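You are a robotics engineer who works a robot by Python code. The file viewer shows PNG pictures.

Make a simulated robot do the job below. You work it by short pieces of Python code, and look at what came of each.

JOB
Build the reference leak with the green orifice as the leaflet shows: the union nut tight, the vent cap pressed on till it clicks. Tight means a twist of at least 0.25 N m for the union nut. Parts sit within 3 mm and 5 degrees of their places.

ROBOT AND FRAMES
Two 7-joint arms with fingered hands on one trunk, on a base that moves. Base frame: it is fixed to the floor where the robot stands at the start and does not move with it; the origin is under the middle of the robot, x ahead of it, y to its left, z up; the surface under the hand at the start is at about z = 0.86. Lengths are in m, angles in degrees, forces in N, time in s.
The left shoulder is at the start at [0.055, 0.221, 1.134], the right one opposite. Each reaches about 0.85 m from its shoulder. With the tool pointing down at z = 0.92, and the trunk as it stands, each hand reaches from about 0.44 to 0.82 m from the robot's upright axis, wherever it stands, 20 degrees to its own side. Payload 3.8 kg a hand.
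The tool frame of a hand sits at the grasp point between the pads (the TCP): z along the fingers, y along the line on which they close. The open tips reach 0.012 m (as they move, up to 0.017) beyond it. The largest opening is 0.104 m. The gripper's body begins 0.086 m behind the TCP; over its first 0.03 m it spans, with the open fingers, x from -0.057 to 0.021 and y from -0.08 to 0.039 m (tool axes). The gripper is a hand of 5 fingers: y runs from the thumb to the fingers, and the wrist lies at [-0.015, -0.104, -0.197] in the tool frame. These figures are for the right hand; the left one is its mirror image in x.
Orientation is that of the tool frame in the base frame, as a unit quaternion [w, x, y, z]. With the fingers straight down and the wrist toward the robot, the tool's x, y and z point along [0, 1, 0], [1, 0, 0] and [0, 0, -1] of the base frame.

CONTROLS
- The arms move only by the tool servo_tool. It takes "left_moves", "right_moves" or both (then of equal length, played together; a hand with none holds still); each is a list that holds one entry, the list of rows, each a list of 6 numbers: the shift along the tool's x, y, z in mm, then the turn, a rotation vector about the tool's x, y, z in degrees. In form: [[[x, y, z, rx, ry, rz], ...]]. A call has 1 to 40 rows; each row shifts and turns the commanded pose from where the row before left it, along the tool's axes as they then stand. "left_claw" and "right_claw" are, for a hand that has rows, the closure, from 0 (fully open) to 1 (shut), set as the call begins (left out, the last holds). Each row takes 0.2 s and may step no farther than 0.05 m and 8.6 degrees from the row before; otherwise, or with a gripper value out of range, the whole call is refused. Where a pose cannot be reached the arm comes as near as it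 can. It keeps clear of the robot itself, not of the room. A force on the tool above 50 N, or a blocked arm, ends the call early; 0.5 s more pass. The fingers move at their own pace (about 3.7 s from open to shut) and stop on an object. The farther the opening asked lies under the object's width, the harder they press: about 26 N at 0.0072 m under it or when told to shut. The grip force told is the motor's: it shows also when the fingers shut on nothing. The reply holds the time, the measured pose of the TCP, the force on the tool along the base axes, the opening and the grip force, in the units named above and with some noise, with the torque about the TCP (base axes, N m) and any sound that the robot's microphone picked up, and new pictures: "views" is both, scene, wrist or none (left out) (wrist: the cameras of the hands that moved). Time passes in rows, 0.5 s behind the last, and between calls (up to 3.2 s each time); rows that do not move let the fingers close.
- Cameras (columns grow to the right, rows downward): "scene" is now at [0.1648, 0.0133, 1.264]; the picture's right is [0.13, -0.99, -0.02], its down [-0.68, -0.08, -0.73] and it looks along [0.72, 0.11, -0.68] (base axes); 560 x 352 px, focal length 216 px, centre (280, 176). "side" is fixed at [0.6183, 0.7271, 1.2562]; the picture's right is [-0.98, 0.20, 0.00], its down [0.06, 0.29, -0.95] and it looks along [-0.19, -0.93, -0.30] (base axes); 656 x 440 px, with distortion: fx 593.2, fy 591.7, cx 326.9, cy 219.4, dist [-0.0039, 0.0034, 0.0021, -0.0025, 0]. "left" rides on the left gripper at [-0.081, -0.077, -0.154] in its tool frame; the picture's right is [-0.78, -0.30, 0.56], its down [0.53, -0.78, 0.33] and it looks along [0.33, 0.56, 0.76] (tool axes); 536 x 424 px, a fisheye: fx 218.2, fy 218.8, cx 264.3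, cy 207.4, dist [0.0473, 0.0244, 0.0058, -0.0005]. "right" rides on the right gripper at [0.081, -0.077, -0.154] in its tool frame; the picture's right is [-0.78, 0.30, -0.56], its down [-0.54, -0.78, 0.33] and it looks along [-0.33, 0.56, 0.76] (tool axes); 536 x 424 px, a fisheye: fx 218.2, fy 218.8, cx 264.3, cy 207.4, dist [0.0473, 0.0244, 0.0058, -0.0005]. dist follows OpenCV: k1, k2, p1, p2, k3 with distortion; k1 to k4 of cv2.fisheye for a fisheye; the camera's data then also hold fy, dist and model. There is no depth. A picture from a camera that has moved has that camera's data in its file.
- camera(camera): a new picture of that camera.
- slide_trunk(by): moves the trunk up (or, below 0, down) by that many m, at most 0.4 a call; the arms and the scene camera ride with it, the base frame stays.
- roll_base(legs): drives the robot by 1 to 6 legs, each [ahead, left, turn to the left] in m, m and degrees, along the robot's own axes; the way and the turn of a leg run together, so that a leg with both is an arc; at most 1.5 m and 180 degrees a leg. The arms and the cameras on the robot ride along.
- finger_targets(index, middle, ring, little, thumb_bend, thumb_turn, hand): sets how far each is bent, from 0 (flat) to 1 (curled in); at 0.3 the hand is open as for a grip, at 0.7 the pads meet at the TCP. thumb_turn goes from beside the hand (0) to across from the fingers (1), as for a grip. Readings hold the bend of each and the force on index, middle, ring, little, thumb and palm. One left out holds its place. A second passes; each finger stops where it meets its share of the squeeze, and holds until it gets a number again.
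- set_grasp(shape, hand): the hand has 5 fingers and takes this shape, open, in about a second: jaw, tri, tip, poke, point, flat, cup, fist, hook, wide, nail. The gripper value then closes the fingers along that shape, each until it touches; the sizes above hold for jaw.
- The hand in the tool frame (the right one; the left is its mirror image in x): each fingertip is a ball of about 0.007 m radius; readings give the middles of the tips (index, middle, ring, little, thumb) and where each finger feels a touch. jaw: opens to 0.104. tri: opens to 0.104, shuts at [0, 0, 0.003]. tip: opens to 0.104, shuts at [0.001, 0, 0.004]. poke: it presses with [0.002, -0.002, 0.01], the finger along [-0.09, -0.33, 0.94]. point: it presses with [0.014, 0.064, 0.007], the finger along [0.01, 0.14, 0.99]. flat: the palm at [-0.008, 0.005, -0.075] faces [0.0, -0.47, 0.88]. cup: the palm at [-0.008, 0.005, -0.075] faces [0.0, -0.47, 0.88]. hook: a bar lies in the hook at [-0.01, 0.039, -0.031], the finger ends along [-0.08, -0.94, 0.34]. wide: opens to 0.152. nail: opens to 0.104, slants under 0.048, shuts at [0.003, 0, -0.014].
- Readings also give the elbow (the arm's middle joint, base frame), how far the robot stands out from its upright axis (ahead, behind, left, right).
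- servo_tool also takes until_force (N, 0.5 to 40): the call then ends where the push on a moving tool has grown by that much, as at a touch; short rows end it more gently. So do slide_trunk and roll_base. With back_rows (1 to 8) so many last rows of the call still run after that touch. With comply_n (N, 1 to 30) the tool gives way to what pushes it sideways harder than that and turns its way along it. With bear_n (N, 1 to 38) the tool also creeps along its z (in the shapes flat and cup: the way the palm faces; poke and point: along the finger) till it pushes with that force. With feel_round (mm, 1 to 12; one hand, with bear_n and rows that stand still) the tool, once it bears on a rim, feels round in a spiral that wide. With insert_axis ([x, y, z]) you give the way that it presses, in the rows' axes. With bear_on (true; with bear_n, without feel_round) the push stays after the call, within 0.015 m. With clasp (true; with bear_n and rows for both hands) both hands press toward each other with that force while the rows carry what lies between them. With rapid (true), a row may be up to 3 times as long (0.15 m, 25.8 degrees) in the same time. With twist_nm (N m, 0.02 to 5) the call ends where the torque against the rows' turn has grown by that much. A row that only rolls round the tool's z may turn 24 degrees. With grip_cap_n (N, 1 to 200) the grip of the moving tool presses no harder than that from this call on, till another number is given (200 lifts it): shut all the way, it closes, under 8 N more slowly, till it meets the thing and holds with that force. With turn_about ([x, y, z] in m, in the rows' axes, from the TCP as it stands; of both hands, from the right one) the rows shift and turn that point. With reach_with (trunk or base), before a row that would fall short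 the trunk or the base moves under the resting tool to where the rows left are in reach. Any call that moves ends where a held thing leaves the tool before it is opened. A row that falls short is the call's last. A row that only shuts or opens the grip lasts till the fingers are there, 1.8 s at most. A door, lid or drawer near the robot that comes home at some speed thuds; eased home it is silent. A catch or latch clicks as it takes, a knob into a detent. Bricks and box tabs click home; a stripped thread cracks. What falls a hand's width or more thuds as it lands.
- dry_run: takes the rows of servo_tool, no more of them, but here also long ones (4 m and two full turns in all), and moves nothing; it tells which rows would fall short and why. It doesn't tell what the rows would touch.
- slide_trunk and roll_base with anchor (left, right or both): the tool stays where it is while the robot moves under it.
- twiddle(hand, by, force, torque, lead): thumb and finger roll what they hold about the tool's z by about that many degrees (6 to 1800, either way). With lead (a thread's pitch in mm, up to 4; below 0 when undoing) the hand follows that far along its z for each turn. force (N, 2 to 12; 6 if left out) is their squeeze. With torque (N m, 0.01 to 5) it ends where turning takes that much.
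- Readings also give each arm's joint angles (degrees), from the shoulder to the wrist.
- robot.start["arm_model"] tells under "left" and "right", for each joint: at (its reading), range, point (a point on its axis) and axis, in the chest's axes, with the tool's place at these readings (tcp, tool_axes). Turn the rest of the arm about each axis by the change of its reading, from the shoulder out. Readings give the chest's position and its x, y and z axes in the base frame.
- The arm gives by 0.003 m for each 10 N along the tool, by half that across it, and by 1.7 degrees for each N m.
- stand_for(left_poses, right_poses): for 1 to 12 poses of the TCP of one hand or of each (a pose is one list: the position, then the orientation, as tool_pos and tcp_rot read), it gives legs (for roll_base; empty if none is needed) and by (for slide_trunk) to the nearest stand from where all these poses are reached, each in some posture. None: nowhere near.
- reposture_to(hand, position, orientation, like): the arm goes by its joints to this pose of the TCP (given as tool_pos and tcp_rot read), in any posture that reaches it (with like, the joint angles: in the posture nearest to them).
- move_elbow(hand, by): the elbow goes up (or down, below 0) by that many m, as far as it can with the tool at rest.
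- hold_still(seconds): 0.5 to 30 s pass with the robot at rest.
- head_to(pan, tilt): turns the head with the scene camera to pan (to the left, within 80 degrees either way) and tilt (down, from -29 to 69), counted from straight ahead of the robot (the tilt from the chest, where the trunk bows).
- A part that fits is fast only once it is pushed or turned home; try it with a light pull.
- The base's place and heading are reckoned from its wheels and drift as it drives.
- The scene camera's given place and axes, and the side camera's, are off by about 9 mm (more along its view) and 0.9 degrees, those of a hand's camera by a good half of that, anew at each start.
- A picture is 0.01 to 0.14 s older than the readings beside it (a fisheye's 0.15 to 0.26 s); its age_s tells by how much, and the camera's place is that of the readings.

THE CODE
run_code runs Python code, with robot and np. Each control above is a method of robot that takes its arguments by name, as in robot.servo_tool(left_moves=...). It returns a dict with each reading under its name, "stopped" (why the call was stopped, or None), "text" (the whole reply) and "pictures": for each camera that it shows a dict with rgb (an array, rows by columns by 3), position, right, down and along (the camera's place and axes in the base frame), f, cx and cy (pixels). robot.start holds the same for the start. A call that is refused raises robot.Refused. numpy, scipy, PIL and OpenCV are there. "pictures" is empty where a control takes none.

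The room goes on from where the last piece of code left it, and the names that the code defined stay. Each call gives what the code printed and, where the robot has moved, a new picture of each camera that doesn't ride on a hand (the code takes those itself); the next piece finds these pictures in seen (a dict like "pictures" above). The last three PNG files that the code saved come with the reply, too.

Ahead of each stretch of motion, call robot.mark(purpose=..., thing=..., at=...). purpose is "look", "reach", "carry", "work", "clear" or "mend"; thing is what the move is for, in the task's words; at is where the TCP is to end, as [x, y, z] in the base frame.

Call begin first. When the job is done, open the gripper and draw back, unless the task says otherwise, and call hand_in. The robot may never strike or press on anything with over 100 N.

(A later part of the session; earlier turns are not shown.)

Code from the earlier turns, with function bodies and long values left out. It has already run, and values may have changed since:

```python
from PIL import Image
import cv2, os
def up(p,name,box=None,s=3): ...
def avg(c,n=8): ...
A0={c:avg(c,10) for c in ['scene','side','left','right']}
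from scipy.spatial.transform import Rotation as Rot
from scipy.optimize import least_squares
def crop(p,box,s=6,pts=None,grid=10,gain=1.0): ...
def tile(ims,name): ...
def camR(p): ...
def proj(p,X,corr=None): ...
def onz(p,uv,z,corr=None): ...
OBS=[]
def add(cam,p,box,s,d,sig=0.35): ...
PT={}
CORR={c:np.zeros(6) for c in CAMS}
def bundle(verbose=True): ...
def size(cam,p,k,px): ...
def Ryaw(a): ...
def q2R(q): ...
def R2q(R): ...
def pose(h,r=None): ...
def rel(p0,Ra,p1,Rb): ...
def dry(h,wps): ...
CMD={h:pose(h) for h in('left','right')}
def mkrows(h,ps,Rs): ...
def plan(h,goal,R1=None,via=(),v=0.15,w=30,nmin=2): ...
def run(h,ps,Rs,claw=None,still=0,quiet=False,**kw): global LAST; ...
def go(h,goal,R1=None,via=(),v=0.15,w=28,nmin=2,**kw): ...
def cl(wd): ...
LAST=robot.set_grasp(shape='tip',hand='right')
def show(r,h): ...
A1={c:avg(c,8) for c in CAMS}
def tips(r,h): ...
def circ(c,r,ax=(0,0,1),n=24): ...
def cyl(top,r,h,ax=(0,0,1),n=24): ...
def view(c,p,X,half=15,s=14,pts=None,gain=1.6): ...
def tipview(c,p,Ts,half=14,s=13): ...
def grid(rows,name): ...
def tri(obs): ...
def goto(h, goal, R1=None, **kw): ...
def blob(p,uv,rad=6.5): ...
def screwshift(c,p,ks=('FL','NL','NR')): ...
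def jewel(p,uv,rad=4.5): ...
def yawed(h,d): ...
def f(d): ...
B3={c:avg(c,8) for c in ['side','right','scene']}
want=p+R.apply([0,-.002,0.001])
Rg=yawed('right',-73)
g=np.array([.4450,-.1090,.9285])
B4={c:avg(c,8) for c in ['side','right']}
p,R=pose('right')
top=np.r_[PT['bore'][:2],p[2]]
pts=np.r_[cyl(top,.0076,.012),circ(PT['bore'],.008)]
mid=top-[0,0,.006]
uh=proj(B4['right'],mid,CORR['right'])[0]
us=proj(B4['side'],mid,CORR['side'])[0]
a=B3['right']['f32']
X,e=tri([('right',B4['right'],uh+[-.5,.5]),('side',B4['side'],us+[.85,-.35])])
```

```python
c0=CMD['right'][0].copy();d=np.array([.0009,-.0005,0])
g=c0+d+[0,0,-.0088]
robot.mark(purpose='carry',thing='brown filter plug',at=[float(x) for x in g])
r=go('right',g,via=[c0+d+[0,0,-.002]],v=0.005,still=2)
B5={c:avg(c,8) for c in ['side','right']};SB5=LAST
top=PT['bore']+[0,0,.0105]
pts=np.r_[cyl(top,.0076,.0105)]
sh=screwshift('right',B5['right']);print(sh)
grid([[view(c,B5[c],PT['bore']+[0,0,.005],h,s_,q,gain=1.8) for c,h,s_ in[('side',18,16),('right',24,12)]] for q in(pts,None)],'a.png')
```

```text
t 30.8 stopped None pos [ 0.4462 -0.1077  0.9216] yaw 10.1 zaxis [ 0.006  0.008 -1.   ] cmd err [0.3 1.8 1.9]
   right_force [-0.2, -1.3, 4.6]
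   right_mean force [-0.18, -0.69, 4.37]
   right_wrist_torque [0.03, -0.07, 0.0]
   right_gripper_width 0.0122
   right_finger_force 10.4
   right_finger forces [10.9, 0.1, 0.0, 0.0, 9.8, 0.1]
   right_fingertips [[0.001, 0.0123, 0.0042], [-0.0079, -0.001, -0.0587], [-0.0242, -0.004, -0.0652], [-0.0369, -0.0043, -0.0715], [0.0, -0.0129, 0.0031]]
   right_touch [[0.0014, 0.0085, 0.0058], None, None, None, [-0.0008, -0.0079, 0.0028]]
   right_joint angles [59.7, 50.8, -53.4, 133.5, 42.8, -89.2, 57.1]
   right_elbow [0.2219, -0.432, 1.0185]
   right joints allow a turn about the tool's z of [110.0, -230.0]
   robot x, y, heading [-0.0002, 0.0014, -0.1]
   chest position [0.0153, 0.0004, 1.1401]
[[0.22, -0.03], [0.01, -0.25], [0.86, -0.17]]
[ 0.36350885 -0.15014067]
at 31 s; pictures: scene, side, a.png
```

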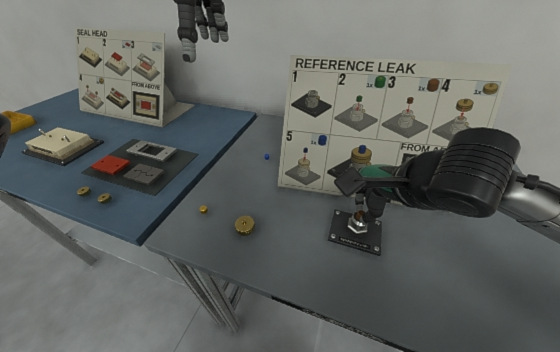

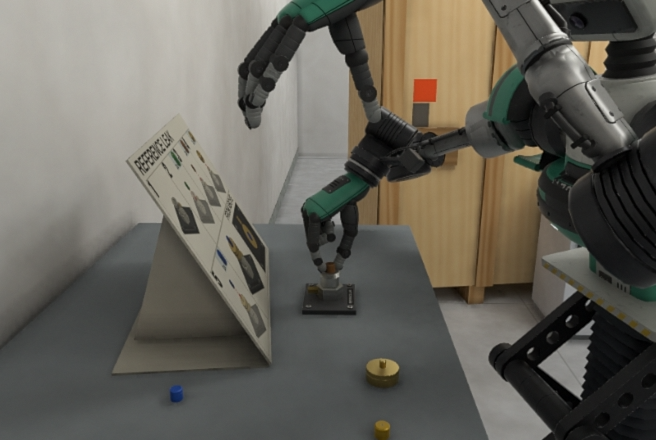

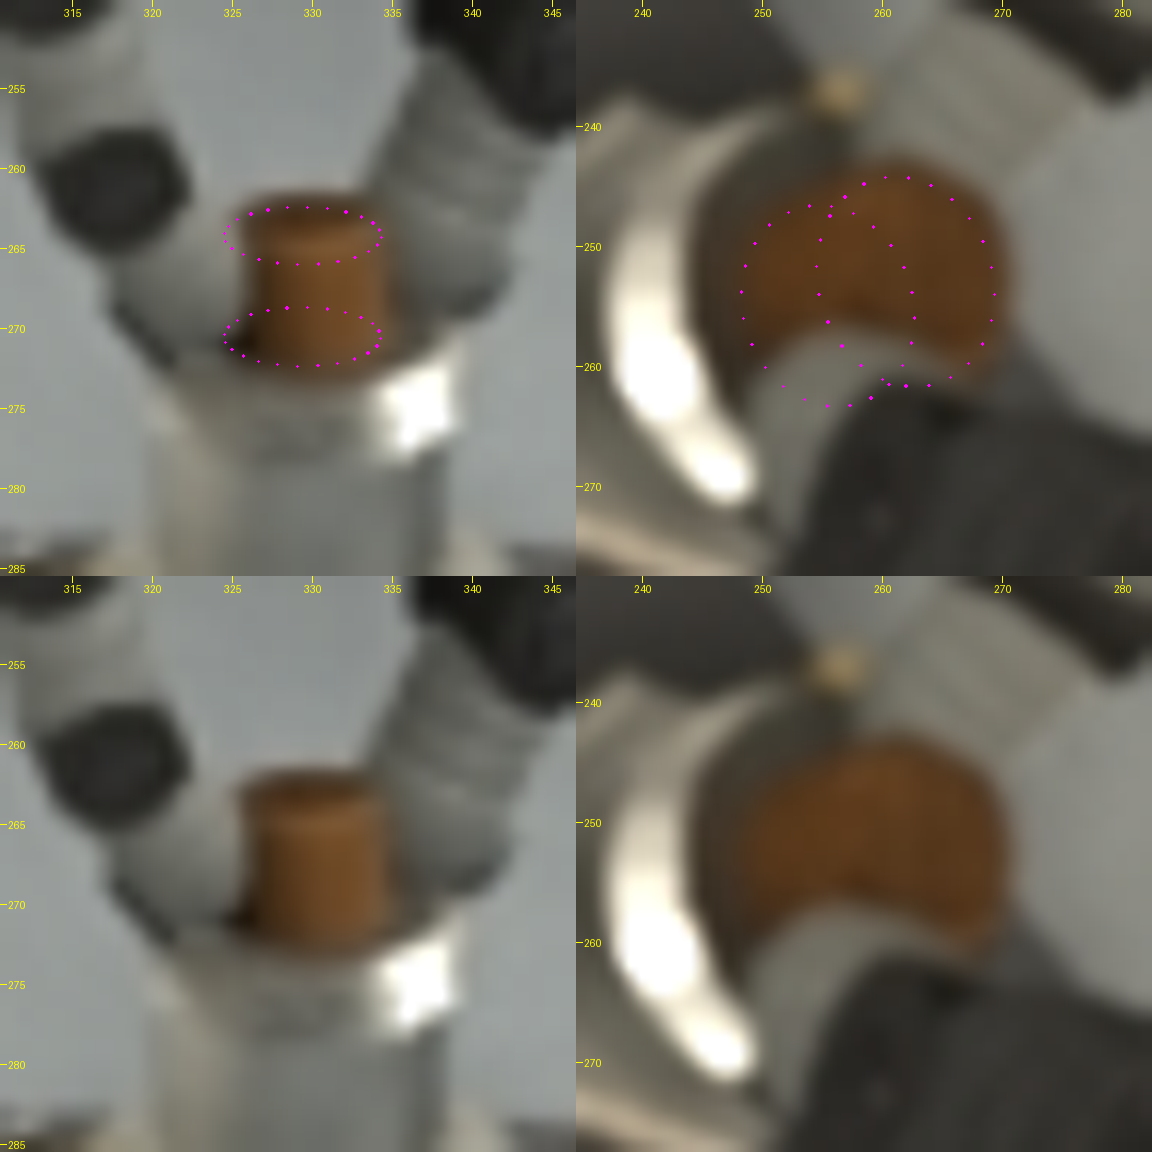

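```python
r=run('right',[],[],claw=cl(0.024),still=3)
B6={c:avg(c,8) for c in ['side','right']};SB6=LAST
top=PT['bore']+[0,0,.005]
pts=np.r_[cyl(top,.0076,.005)]
grid([[view(c,B6[c],PT['bore']+[0,0,.003],h,s_,q,gain=1.8) for c,h,s_ in[('side',18,16),('right',24,12)]] for q in(pts,None)],'a.png')
```

```text
t 33.6 stopped None pos [ 0.4464 -0.1078  0.9214] yaw 10.1 zaxis [ 0.001  0.004 -1.   ] cmd err [0.5 1.7 1.7]
   right_force [-0.3, 0.0, -0.6]
   right_mean force [-0.22, -0.06, -0.01]
   right_wrist_torque [0.0, -0.02, -0.06]
   right_gripper_width 0.0236
   right_finger_force 0.0
   right_finger forces [0.0, 0.0, 0.0, 0.0, 0.0, 0.0]
   right_fingertips [[-0.0002, 0.0195, 0.0043], [-0.009, -0.0045, -0.0483], [-0.0246, -0.0078, -0.0567], [-0.0374, -0.0074, -0.0619], [-0.0005, -0.0204, 0.0026]]
   right_joint angles [59.8, 50.7, -53.3, 133.4, 43.0, -89.4, 57.0]
   right_elbow [0.2219, -0.432, 1.0185]
   right joints allow a turn about the tool's z of [110.0, -230.0]
   robot x, y, heading [-0.0002, 0.0014, -0.1]
   chest position [0.0157, 0.0005, 1.1401]
at 34 s; pictures: scene, side, a.png
```

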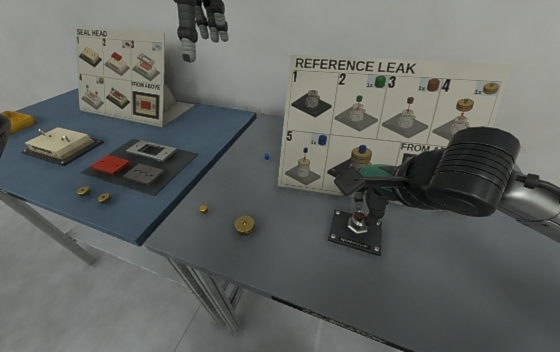

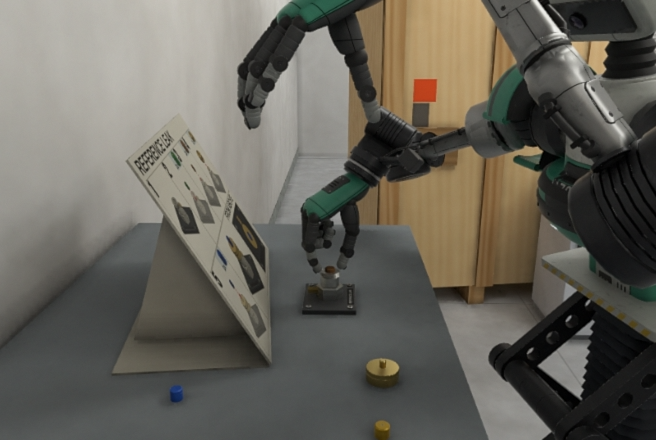

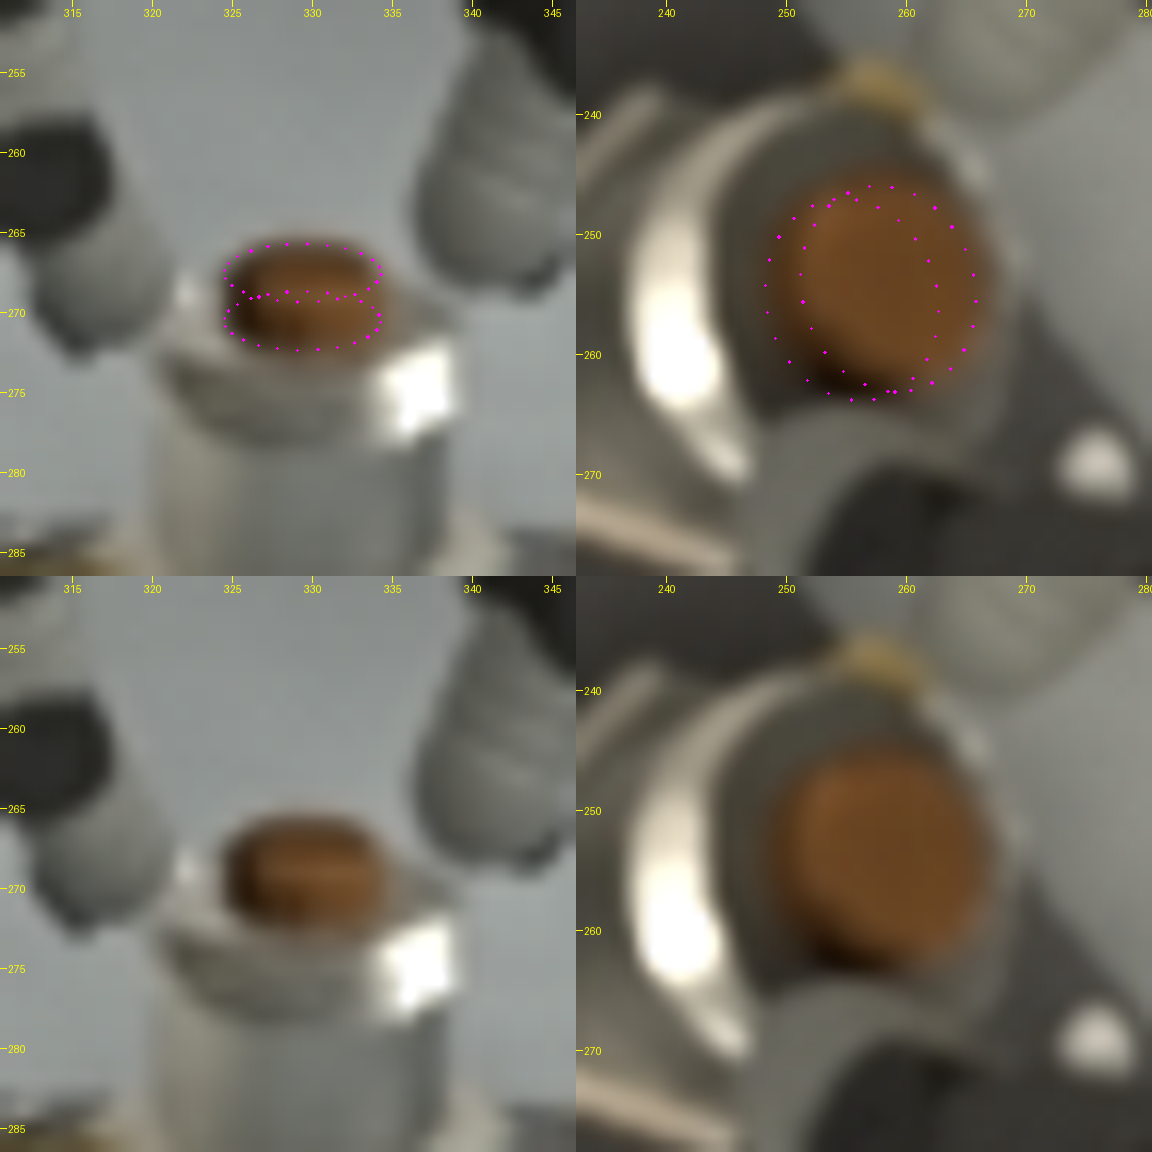

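```python
def rect(c,p,u0,u1,v0,v1,res=0.00018):
    ex=PT['BR']-PT['BL'];W=np.linalg.norm(ex);ex=ex/W;ey=PT['BL']-PT['TL'];H=np.linalg.norm(ey);ey=ey/H
    U,V=np.meshgrid(np.arange(u0*W,u1*W,res),np.arange(v0*H,v1*H,res));X=PT['TL']+U[...,None]*ex+V[...,None]*ey
    uv=proj(p,X.reshape(-1,3),CORR[c]).reshape(*U.shape,2).astype(np.float32)
    o=cv2.remap(p['f32'],uv[...,0],uv[...,1],cv2.INTER_CUBIC);o=(o-o.min())/(np.percentile(o,99)-o.min())*255
    return Image.fromarray(np.clip(o,0,255).astype(np.uint8))
rect('scene',A1['scene'],.25,1,.1,.58,.0002).save('a.png')
rect('scene',A0['scene'],0,.62,.53,1,.0002).save('b.png')
rect('left',A0['left'],0,.75,.1,.58,.0002).save('c.png')
```

```text
at 34 s; pictures: a.png, b.png, c.png
```

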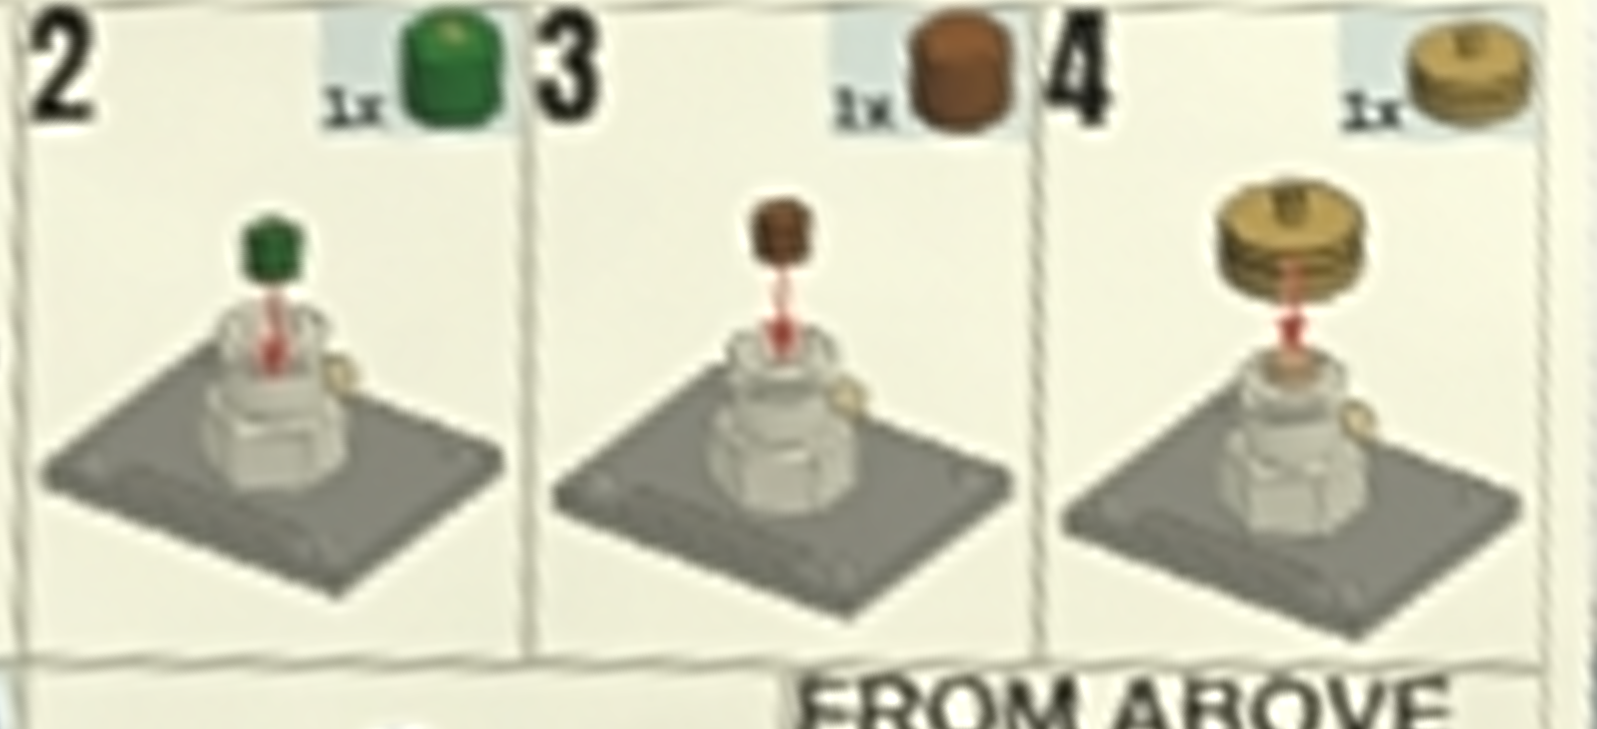

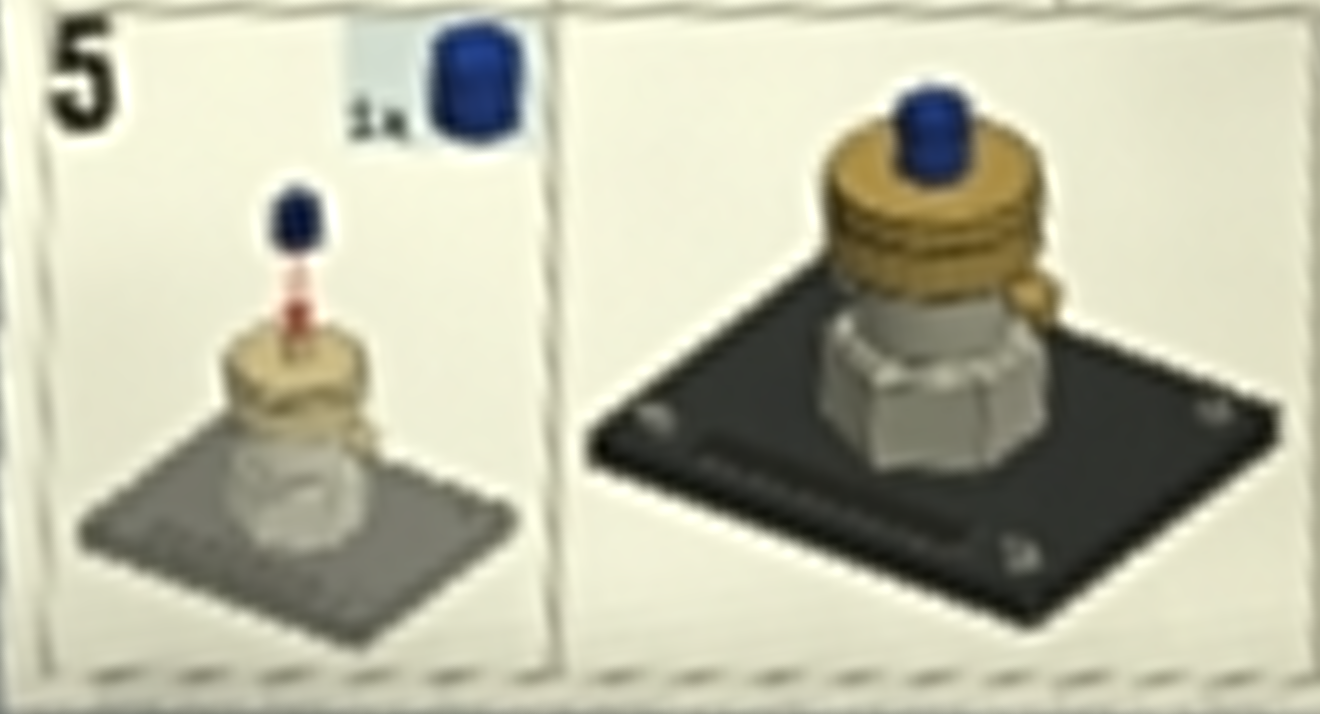

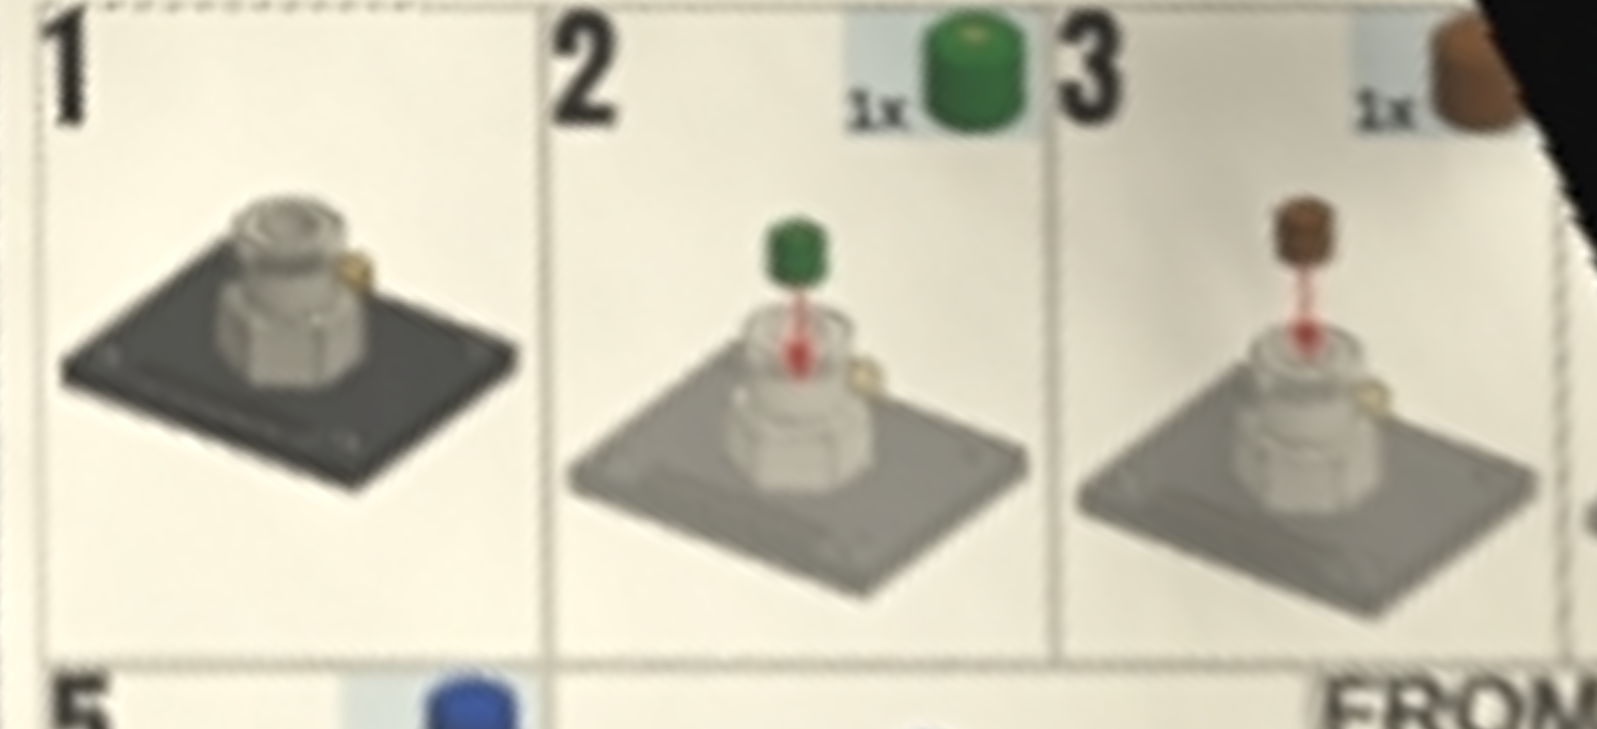

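```python
n=np.r_[PT['nut'][:2],.8735];b=np.r_[PT['bore'][:2],.925]
for y0,y1 in((0,20),(10,30),(10,45)):
    w=[(n+[0,0,.08],Ryaw(y0)),(n,Ryaw(y0)),(n+[0,0,.08],Ryaw(y0)),(b+[0,0,.03],Ryaw(y1)),(b,Ryaw(y1))]+[(b,Ryaw(y)) for y in(0,-30,-60,-90,-120,-135,-150,-165)]
    print(y0,y1,dry('left',w)['text'][:400])
tile([view(c,A[c],PT['nut']-[0,0,.005],h,s_,np.r_[cyl(PT['nut'],.02,.015,n=36),cyl(PT['nut']+[0,0,.009],.0037,.009,n=12)]) for c,A,h,s_ in[('side',A0,22,14),('right',A1,26,12)]],'a.png')
```

```text
0 20 left hand would fall short: row 4, 5, 6, 7 (row 4: the arm would meet the other arm; short by 0.052 m and 5.0 degrees; another posture of the arm reaches the last pose; with reach_with the robot looks for a place from which the rows are in reach)
left fingertips at the last pose, as now bent (base frame): [[0.387, -0.118, 0.923], [0.391, -0.135, 0.922], [0.394, -0.152, 0.926], [0.401, -0.165, 0.94
10 30 left hand would fall short: row 4, 5, 6, 7 (row 4: the arm would meet the other arm; short by 0.067 m and 6.0 degrees; another posture of the arm reaches the last pose; with reach_with the robot looks for a place from which the rows are in reach)
left fingertips at the last pose, as now bent (base frame): [[0.387, -0.118, 0.923], [0.391, -0.135, 0.922], [0.394, -0.152, 0.926], [0.401, -0.165, 0.94
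10 45 left hand would fall short: row 4, 5, 6, 7 (row 4: the arm would meet the other arm; short by 0.081 m and 12.0 degrees; another posture of the arm reaches the last pose; with reach_with the robot looks for a place from which the rows are in reach)
left fingertips at the last pose, as now bent (base frame): [[0.387, -0.118, 0.923], [0.391, -0.135, 0.922], [0.394, -0.152, 0.926], [0.401, -0.165, 0.9
at 34 s; pictures: scene, side, a.png
```

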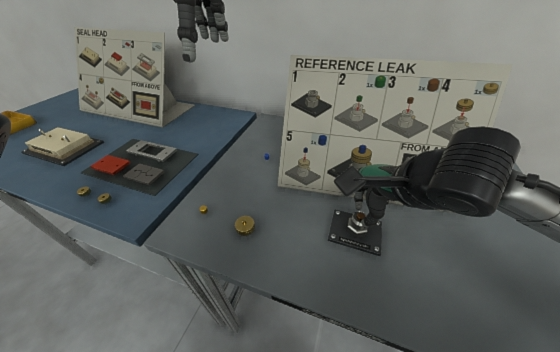

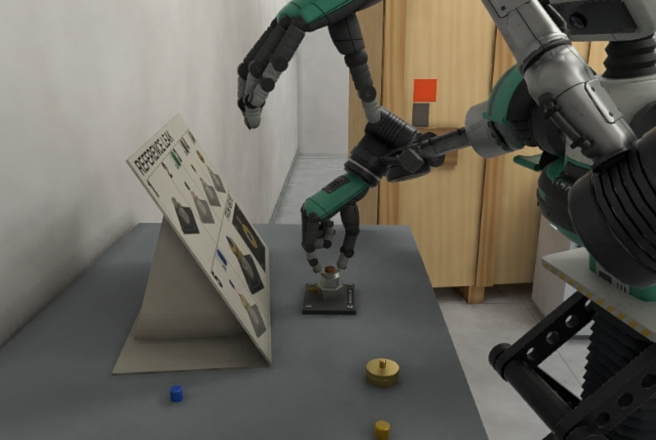

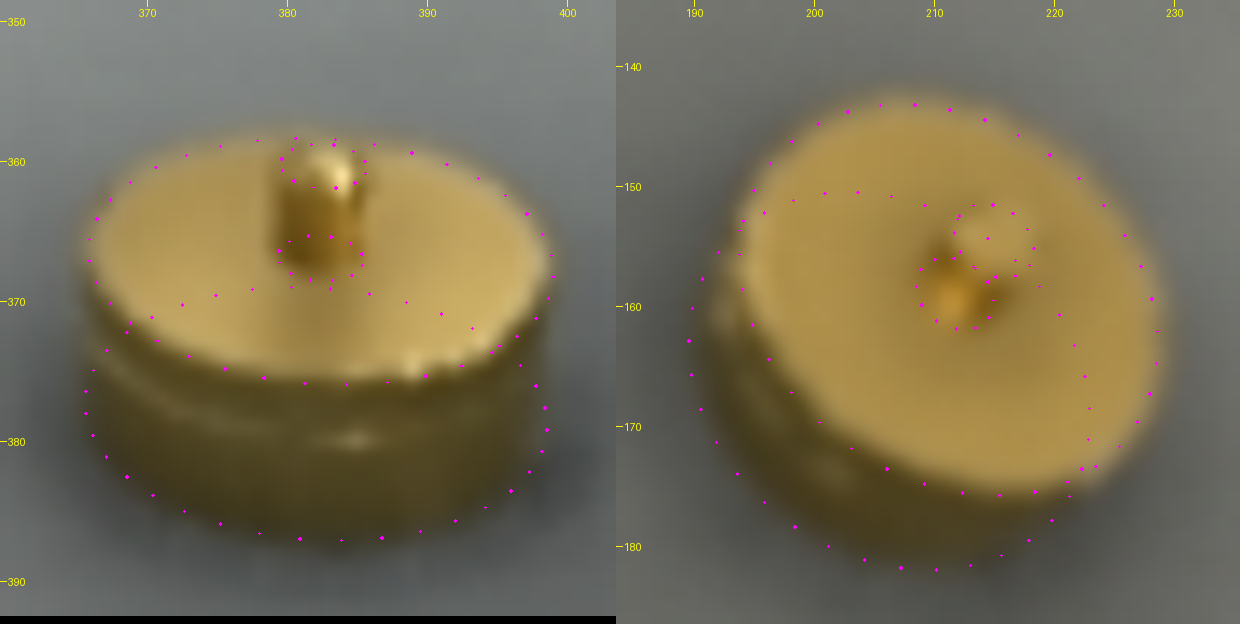

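```python
p=pose('right')[0];g=np.array([.42,-.39,.98])
robot.mark(purpose='clear',thing='brown filter plug',at=[float(x) for x in g])
r=goto('right',g,via=[p+[0,0,.03],p+[0,-.01,.06]],v=0.13,quiet=True);print(r['stopped'],r['right_tool_pos'])
w=[(n+[0,0,.08],Ryaw(10)),(n,Ryaw(10)),(n+[0,0,.08],Ryaw(10)),(b+[0,0,.03],Ryaw(25)),(b,Ryaw(25))]+[(b,Ryaw(y)) for y in(0,-30,-60,-90,-120,-135,-150,-165)]
print(dry('left',w)['text'][:400])
Rn=Ryaw(0);gn=n-Rn.apply([.0015,0,0])
robot.mark(purpose='reach',thing='union nut',at=[float(x) for x in gn])
LAST=robot.set_grasp(shape='tri',hand='left')
r=goto('left',gn+[0,0,.025],Rn,via=[gn+[.005,0,.11]],claw=cl(.060),v=0.12,still=1)
N1={c:avg(c,8) for c in ['side','left','scene']};SN1=LAST
TN=tips(SN1,'left')[[0,1,4]]
def nutpts(top,ax=(0,0,1)): ax=np.array(ax,float);return np.r_[cyl(top,.02,.0153,ax,n=36),cyl(top+.009*ax,.0037,.009,ax,n=12)]
tile([view(c,N1[c],PT['nut']+[0,0,.005],h,s_,np.r_[TN,nutpts(PT['nut'])],gain=1.8) for c,h,s_ in[('side',48,8),('left',55,7)]],'a.png')
up(N1['left'],'b.png',None,2)
```

```text
None [0.418, -0.3896, 0.9775]
every row is in reach
left fingertips at the last pose, as now bent (base frame): [[0.388, -0.118, 0.922], [0.391, -0.135, 0.921], [0.394, -0.152, 0.925], [0.401, -0.165, 0.944], [0.502, -0.094, 0.923]]
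t 40.7 stopped None pos [0.4252 0.1199 0.8979] yaw 0.0 zaxis [ 0.  0. -1.] cmd err [-0.6 -1.4 -0.6]
   left_force [-0.1, 0.7, 0.1]
   left_wrist_torque [-0.03, -0.03, 0.02]
   left_gripper_width 0.0589
   left_finger_force 0.0
   left_finger forces [0.0, 0.1, 0.1, 0.0, 0.0, 0.0]
   left_fingertips [[-0.0091, 0.0372, 0.0043], [0.0087, 0.0369, 0.0039], [0.0258, -0.0067, -0.0551], [0.0365, -0.0078, -0.0625], [-0.0002, -0.0382, 0.0039]]
   left_joint angles [73.3, 56.3, -72.5, 137.4, 41.4, -88.8, 76.1]
   left_elbow [0.2262, 0.4506, 1.0605]
   left joints allow a turn about the tool's z of [240.0, -90.0]
   robot x, y, heading [-0.0002, 0.0014, -0.1]
   chest position [0.0159, -0.0004, 1.1383]
at 41 s; pictures: scene, side, a.png, b.png
```

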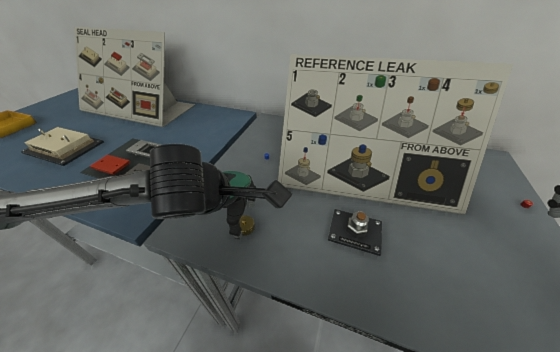

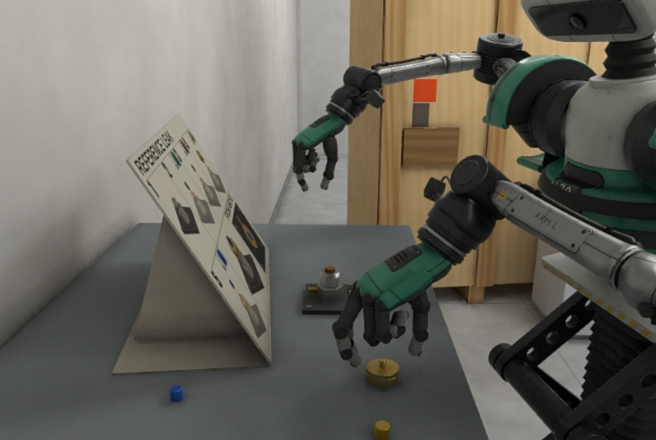

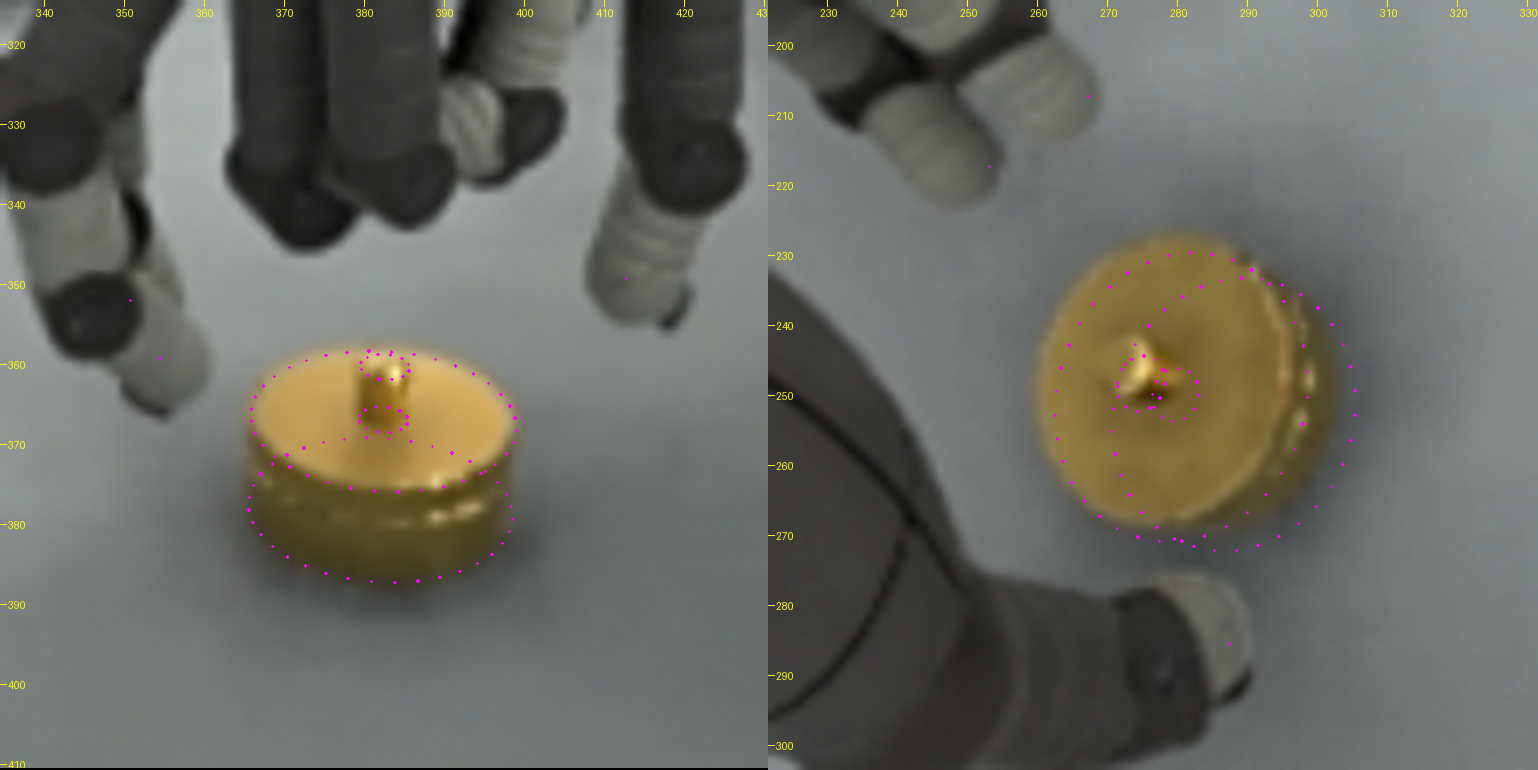

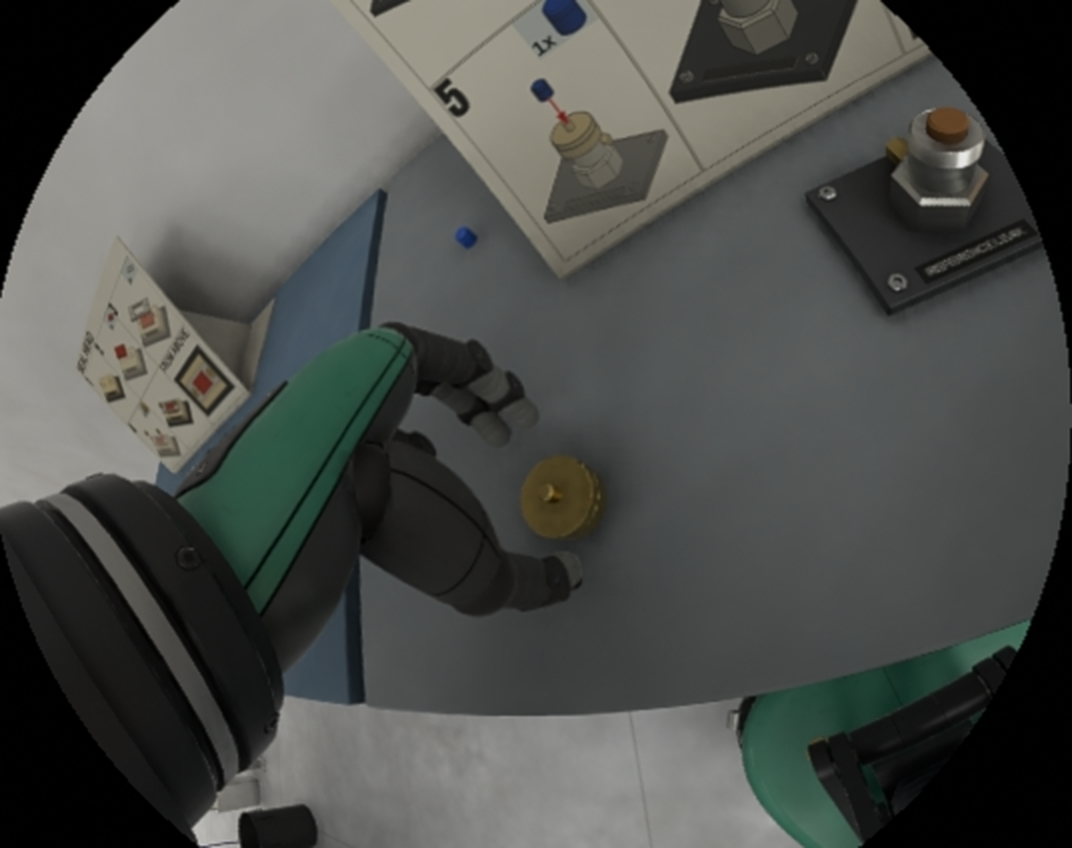

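```python
PT['btop']=PT['bore']+[0,0,.005]
tile([view('left',N1['left'],PT[k],14,11,[PT[k]]) for k in['FL','NL','btop','BL','blue']],'a.png')
grid([tipview('left',N1['left'],TN,16,13),tipview('side',N1['side'],TN,16,13)],'b.png')
for k in['FL','NL','btop','BL','blue','nut']:print(k,proj(N1['left'],PT[k],CORR['left']))
```

```text
FL [[414.87089053  97.80946276]]
NL [[450.01759576 142.89225563]]
btop [[475.91126603  61.64401178]]
BL [[280.9624177  140.64110613]]
blue [[231.15783305 116.67571767]]
nut [[279.71500488 249.92501063]]
at 41 s; pictures: a.png, b.png
```

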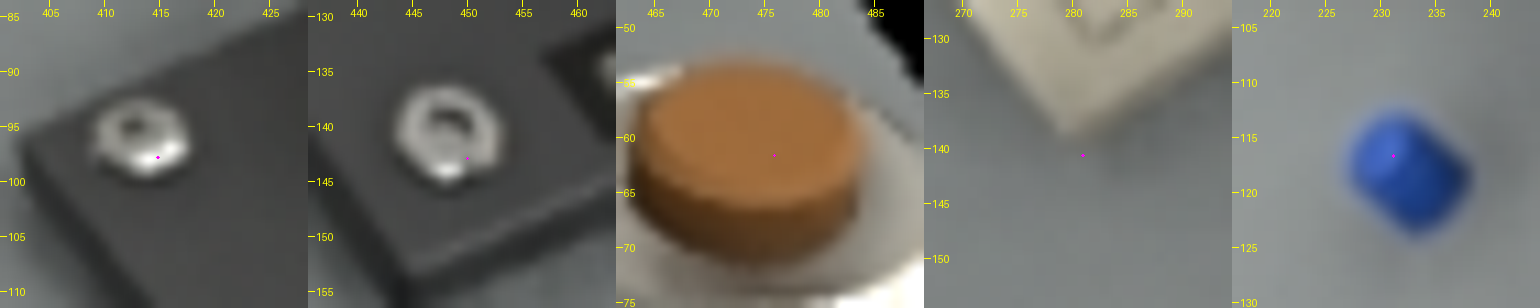

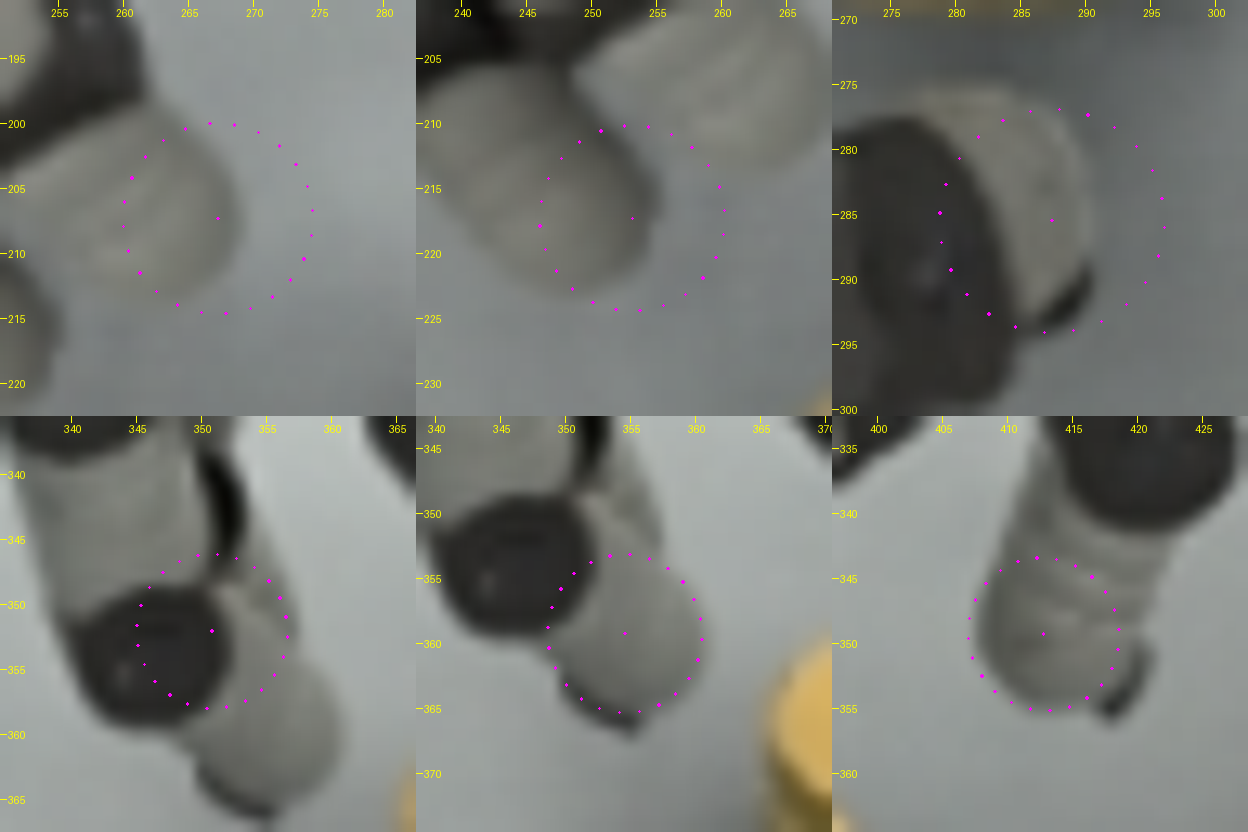

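```python
# states of the left hand: dict(p=TCP reading, pic=hand picture, world=[(X,uv,sig)], tips=[(X,uv,sig)], side=[(pic,X,uv,sig)])
LS={}
LS['start']=dict(p=pose('left',robot.start)[0],pic=A0['left'],world=[(PT[o[2]],o[3],o[4]) for o in OBS if o[0]=='left'],tips=[],side=[])
dz=np.array([0,0,.0007])
LS['N1']=dict(p=pose('left',SN1)[0],pic=N1['left'],
 world=[(PT['FL'],(413.2,95.9),.4),(PT['NL'],(448.2,140.6),.4),(PT['btop'],(474.0,59.5),.6),(PT['BL'],(279.8,139.6),.8),(PT['blue'],(230.2,116.0),.5),(PT['nut'],(277.3,247.4),.4)],
 tips=[(TN[0]+dz,(261.8,206.7),.7),(TN[1]+dz,(248.1,216.3),.7),(TN[2]+dz,(282.1,284.5),.7)],
 side=[(N1['side'],TN[1]+dz,(354.9,359.3),.5),(N1['side'],TN[2]+dz,(413.5,349.2),.5)])
def tru(S,e,X): return S['p']+e[:3]+Rot.from_rotvec(e[3:]).apply(np.array(X)-S['p'])   # reported -> true
def rep(S,e,X): return S['p']+Rot.from_rotvec(e[3:]).inv().apply(np.array(X)-S['p']-e[:3]) # true -> reported
def lfit():
    ks=list(LS)
    def f(x):
        C=x[:6];r=[C/(.55*np.r_[.0045,.0045,.007,[np.radians(.55)]*3])]
        for i,k in enumerate(ks):
            S=LS[k];e=x[6+6*i:12+6*i];r.append(e/np.r_[[.002]*3,[np.radians(.35)]*3])
            r+=[(proj(S['pic'],rep(S,e,X),C)[0]-uv)/s for X,uv,s in S['world']]
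            r+=[(proj(S['pic'],X,C)[0]-uv)/s for X,uv,s in S['tips']]
            r+=[(proj(pc,tru(S,e,X),CORR['side'])[0]-uv)/s for pc,X,uv,s in S['side']]
        return np.concatenate(r)
    s=least_squares(f,np.r_[CORR['left'],np.zeros(6*len(ks))],x_scale=.01);CORR['left']=s.x[:6]
    print('left cam',np.round(s.x[:3]*1e3,1),np.round(np.degrees(s.x[3:6]),2),'rms',np.sqrt(np.mean(s.fun**2)),np.abs(s.fun).max())
    for i,k in enumerate(ks):
        e=LS[k]['e']=s.x[6+6*i:12+6*i];print(k,np.round(e[:3]*1e3,1),np.round(np.degrees(e[3:]),2))
lfit()
print('nut in readings',rep(LS['N1'],LS['N1']['e'],PT['nut']),pose('left')[0])
```

```text
left cam [ 1.2  5.8 -1.1] [ 0.07  0.03 -0.4 ] rms 0.6304158776403401 2.3582075142027303
start [0.8 3.  2.2] [ 0.18 -0.14 -0.18]
N1 [-0.2  2.3  0.5] [ 0.13 -0.06 -0.07]
nut in readings [0.42598163 0.12038698 0.8754936 ] [0.4252 0.1199 0.8979]
at 41 s; pictures: none, as the robot has not moved
```

```python
g=np.array([.4261,.1204,.8732])
robot.mark(purpose='reach',thing='union nut',at=[float(x) for x in g])
r=goto('left',g,v=0.025,until_force=4,claw=cl(.052),quiet=True);print(r['stopped'],r['left_tool_pos'])
if not r['stopped']:
    r=run('left',[],[],claw=1.0,still=4,grip_cap_n=24)
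N2={c:avg(c,8) for c in ['side','left']};SN2=LAST
TN2=tips(SN2,'left')[[0,1,4]];e=LS['N1']['e']
tile([view('side',N2['side'],PT['nut'],40,9,np.r_[TN2+e[:3],nutpts(PT['nut'])],gain=1.8),view('left',N2['left'],PT['nut'],48,8,np.r_[TN2,nutpts(PT['nut']-e[:3])],gain=1.8)],'a.png')
```

```text
None [0.4268, 0.1211, 0.8744]
t 44.8 stopped None pos [0.4269 0.121  0.8745] yaw 0.0 zaxis [ 0.  0. -1.] cmd err [0.8 0.6 1.3]
   left_force [-0.4, 0.6, -0.3]
   left_mean force [0.01, 0.13, 0.22]
   left_wrist_torque [0.02, 0.03, 0.01]
   left_gripper_width 0.0288
   left_finger_force 23.7
   left_finger forces [10.3, 12.4, 0.1, 0.0, 22.2, 0.0]
   left_fingertips [[-0.0093, 0.0222, 0.0035], [0.0081, 0.0227, 0.004], [0.0251, -0.0065, -0.063], [0.0374, -0.0072, -0.0679], [-0.0004, -0.0235, 0.0031]]
   left_touch [[-0.008, 0.0175, 0.0034], [0.0069, 0.0195, 0.0043], None, None, [0.001, -0.0191, 0.0024]]
   left_joint angles [70.5, 56.3, -74.6, 136.3, 37.1, -86.4, 76.6]
   left_elbow [0.2208, 0.4482, 1.0525]
   left joints allow a turn about the tool's z of [240.0, -90.0]
   robot x, y, heading [-0.0002, 0.0014, -0.1]
   chest position [0.0159, -0.0003, 1.1383]
at 45 s; pictures: scene, side, a.png
```

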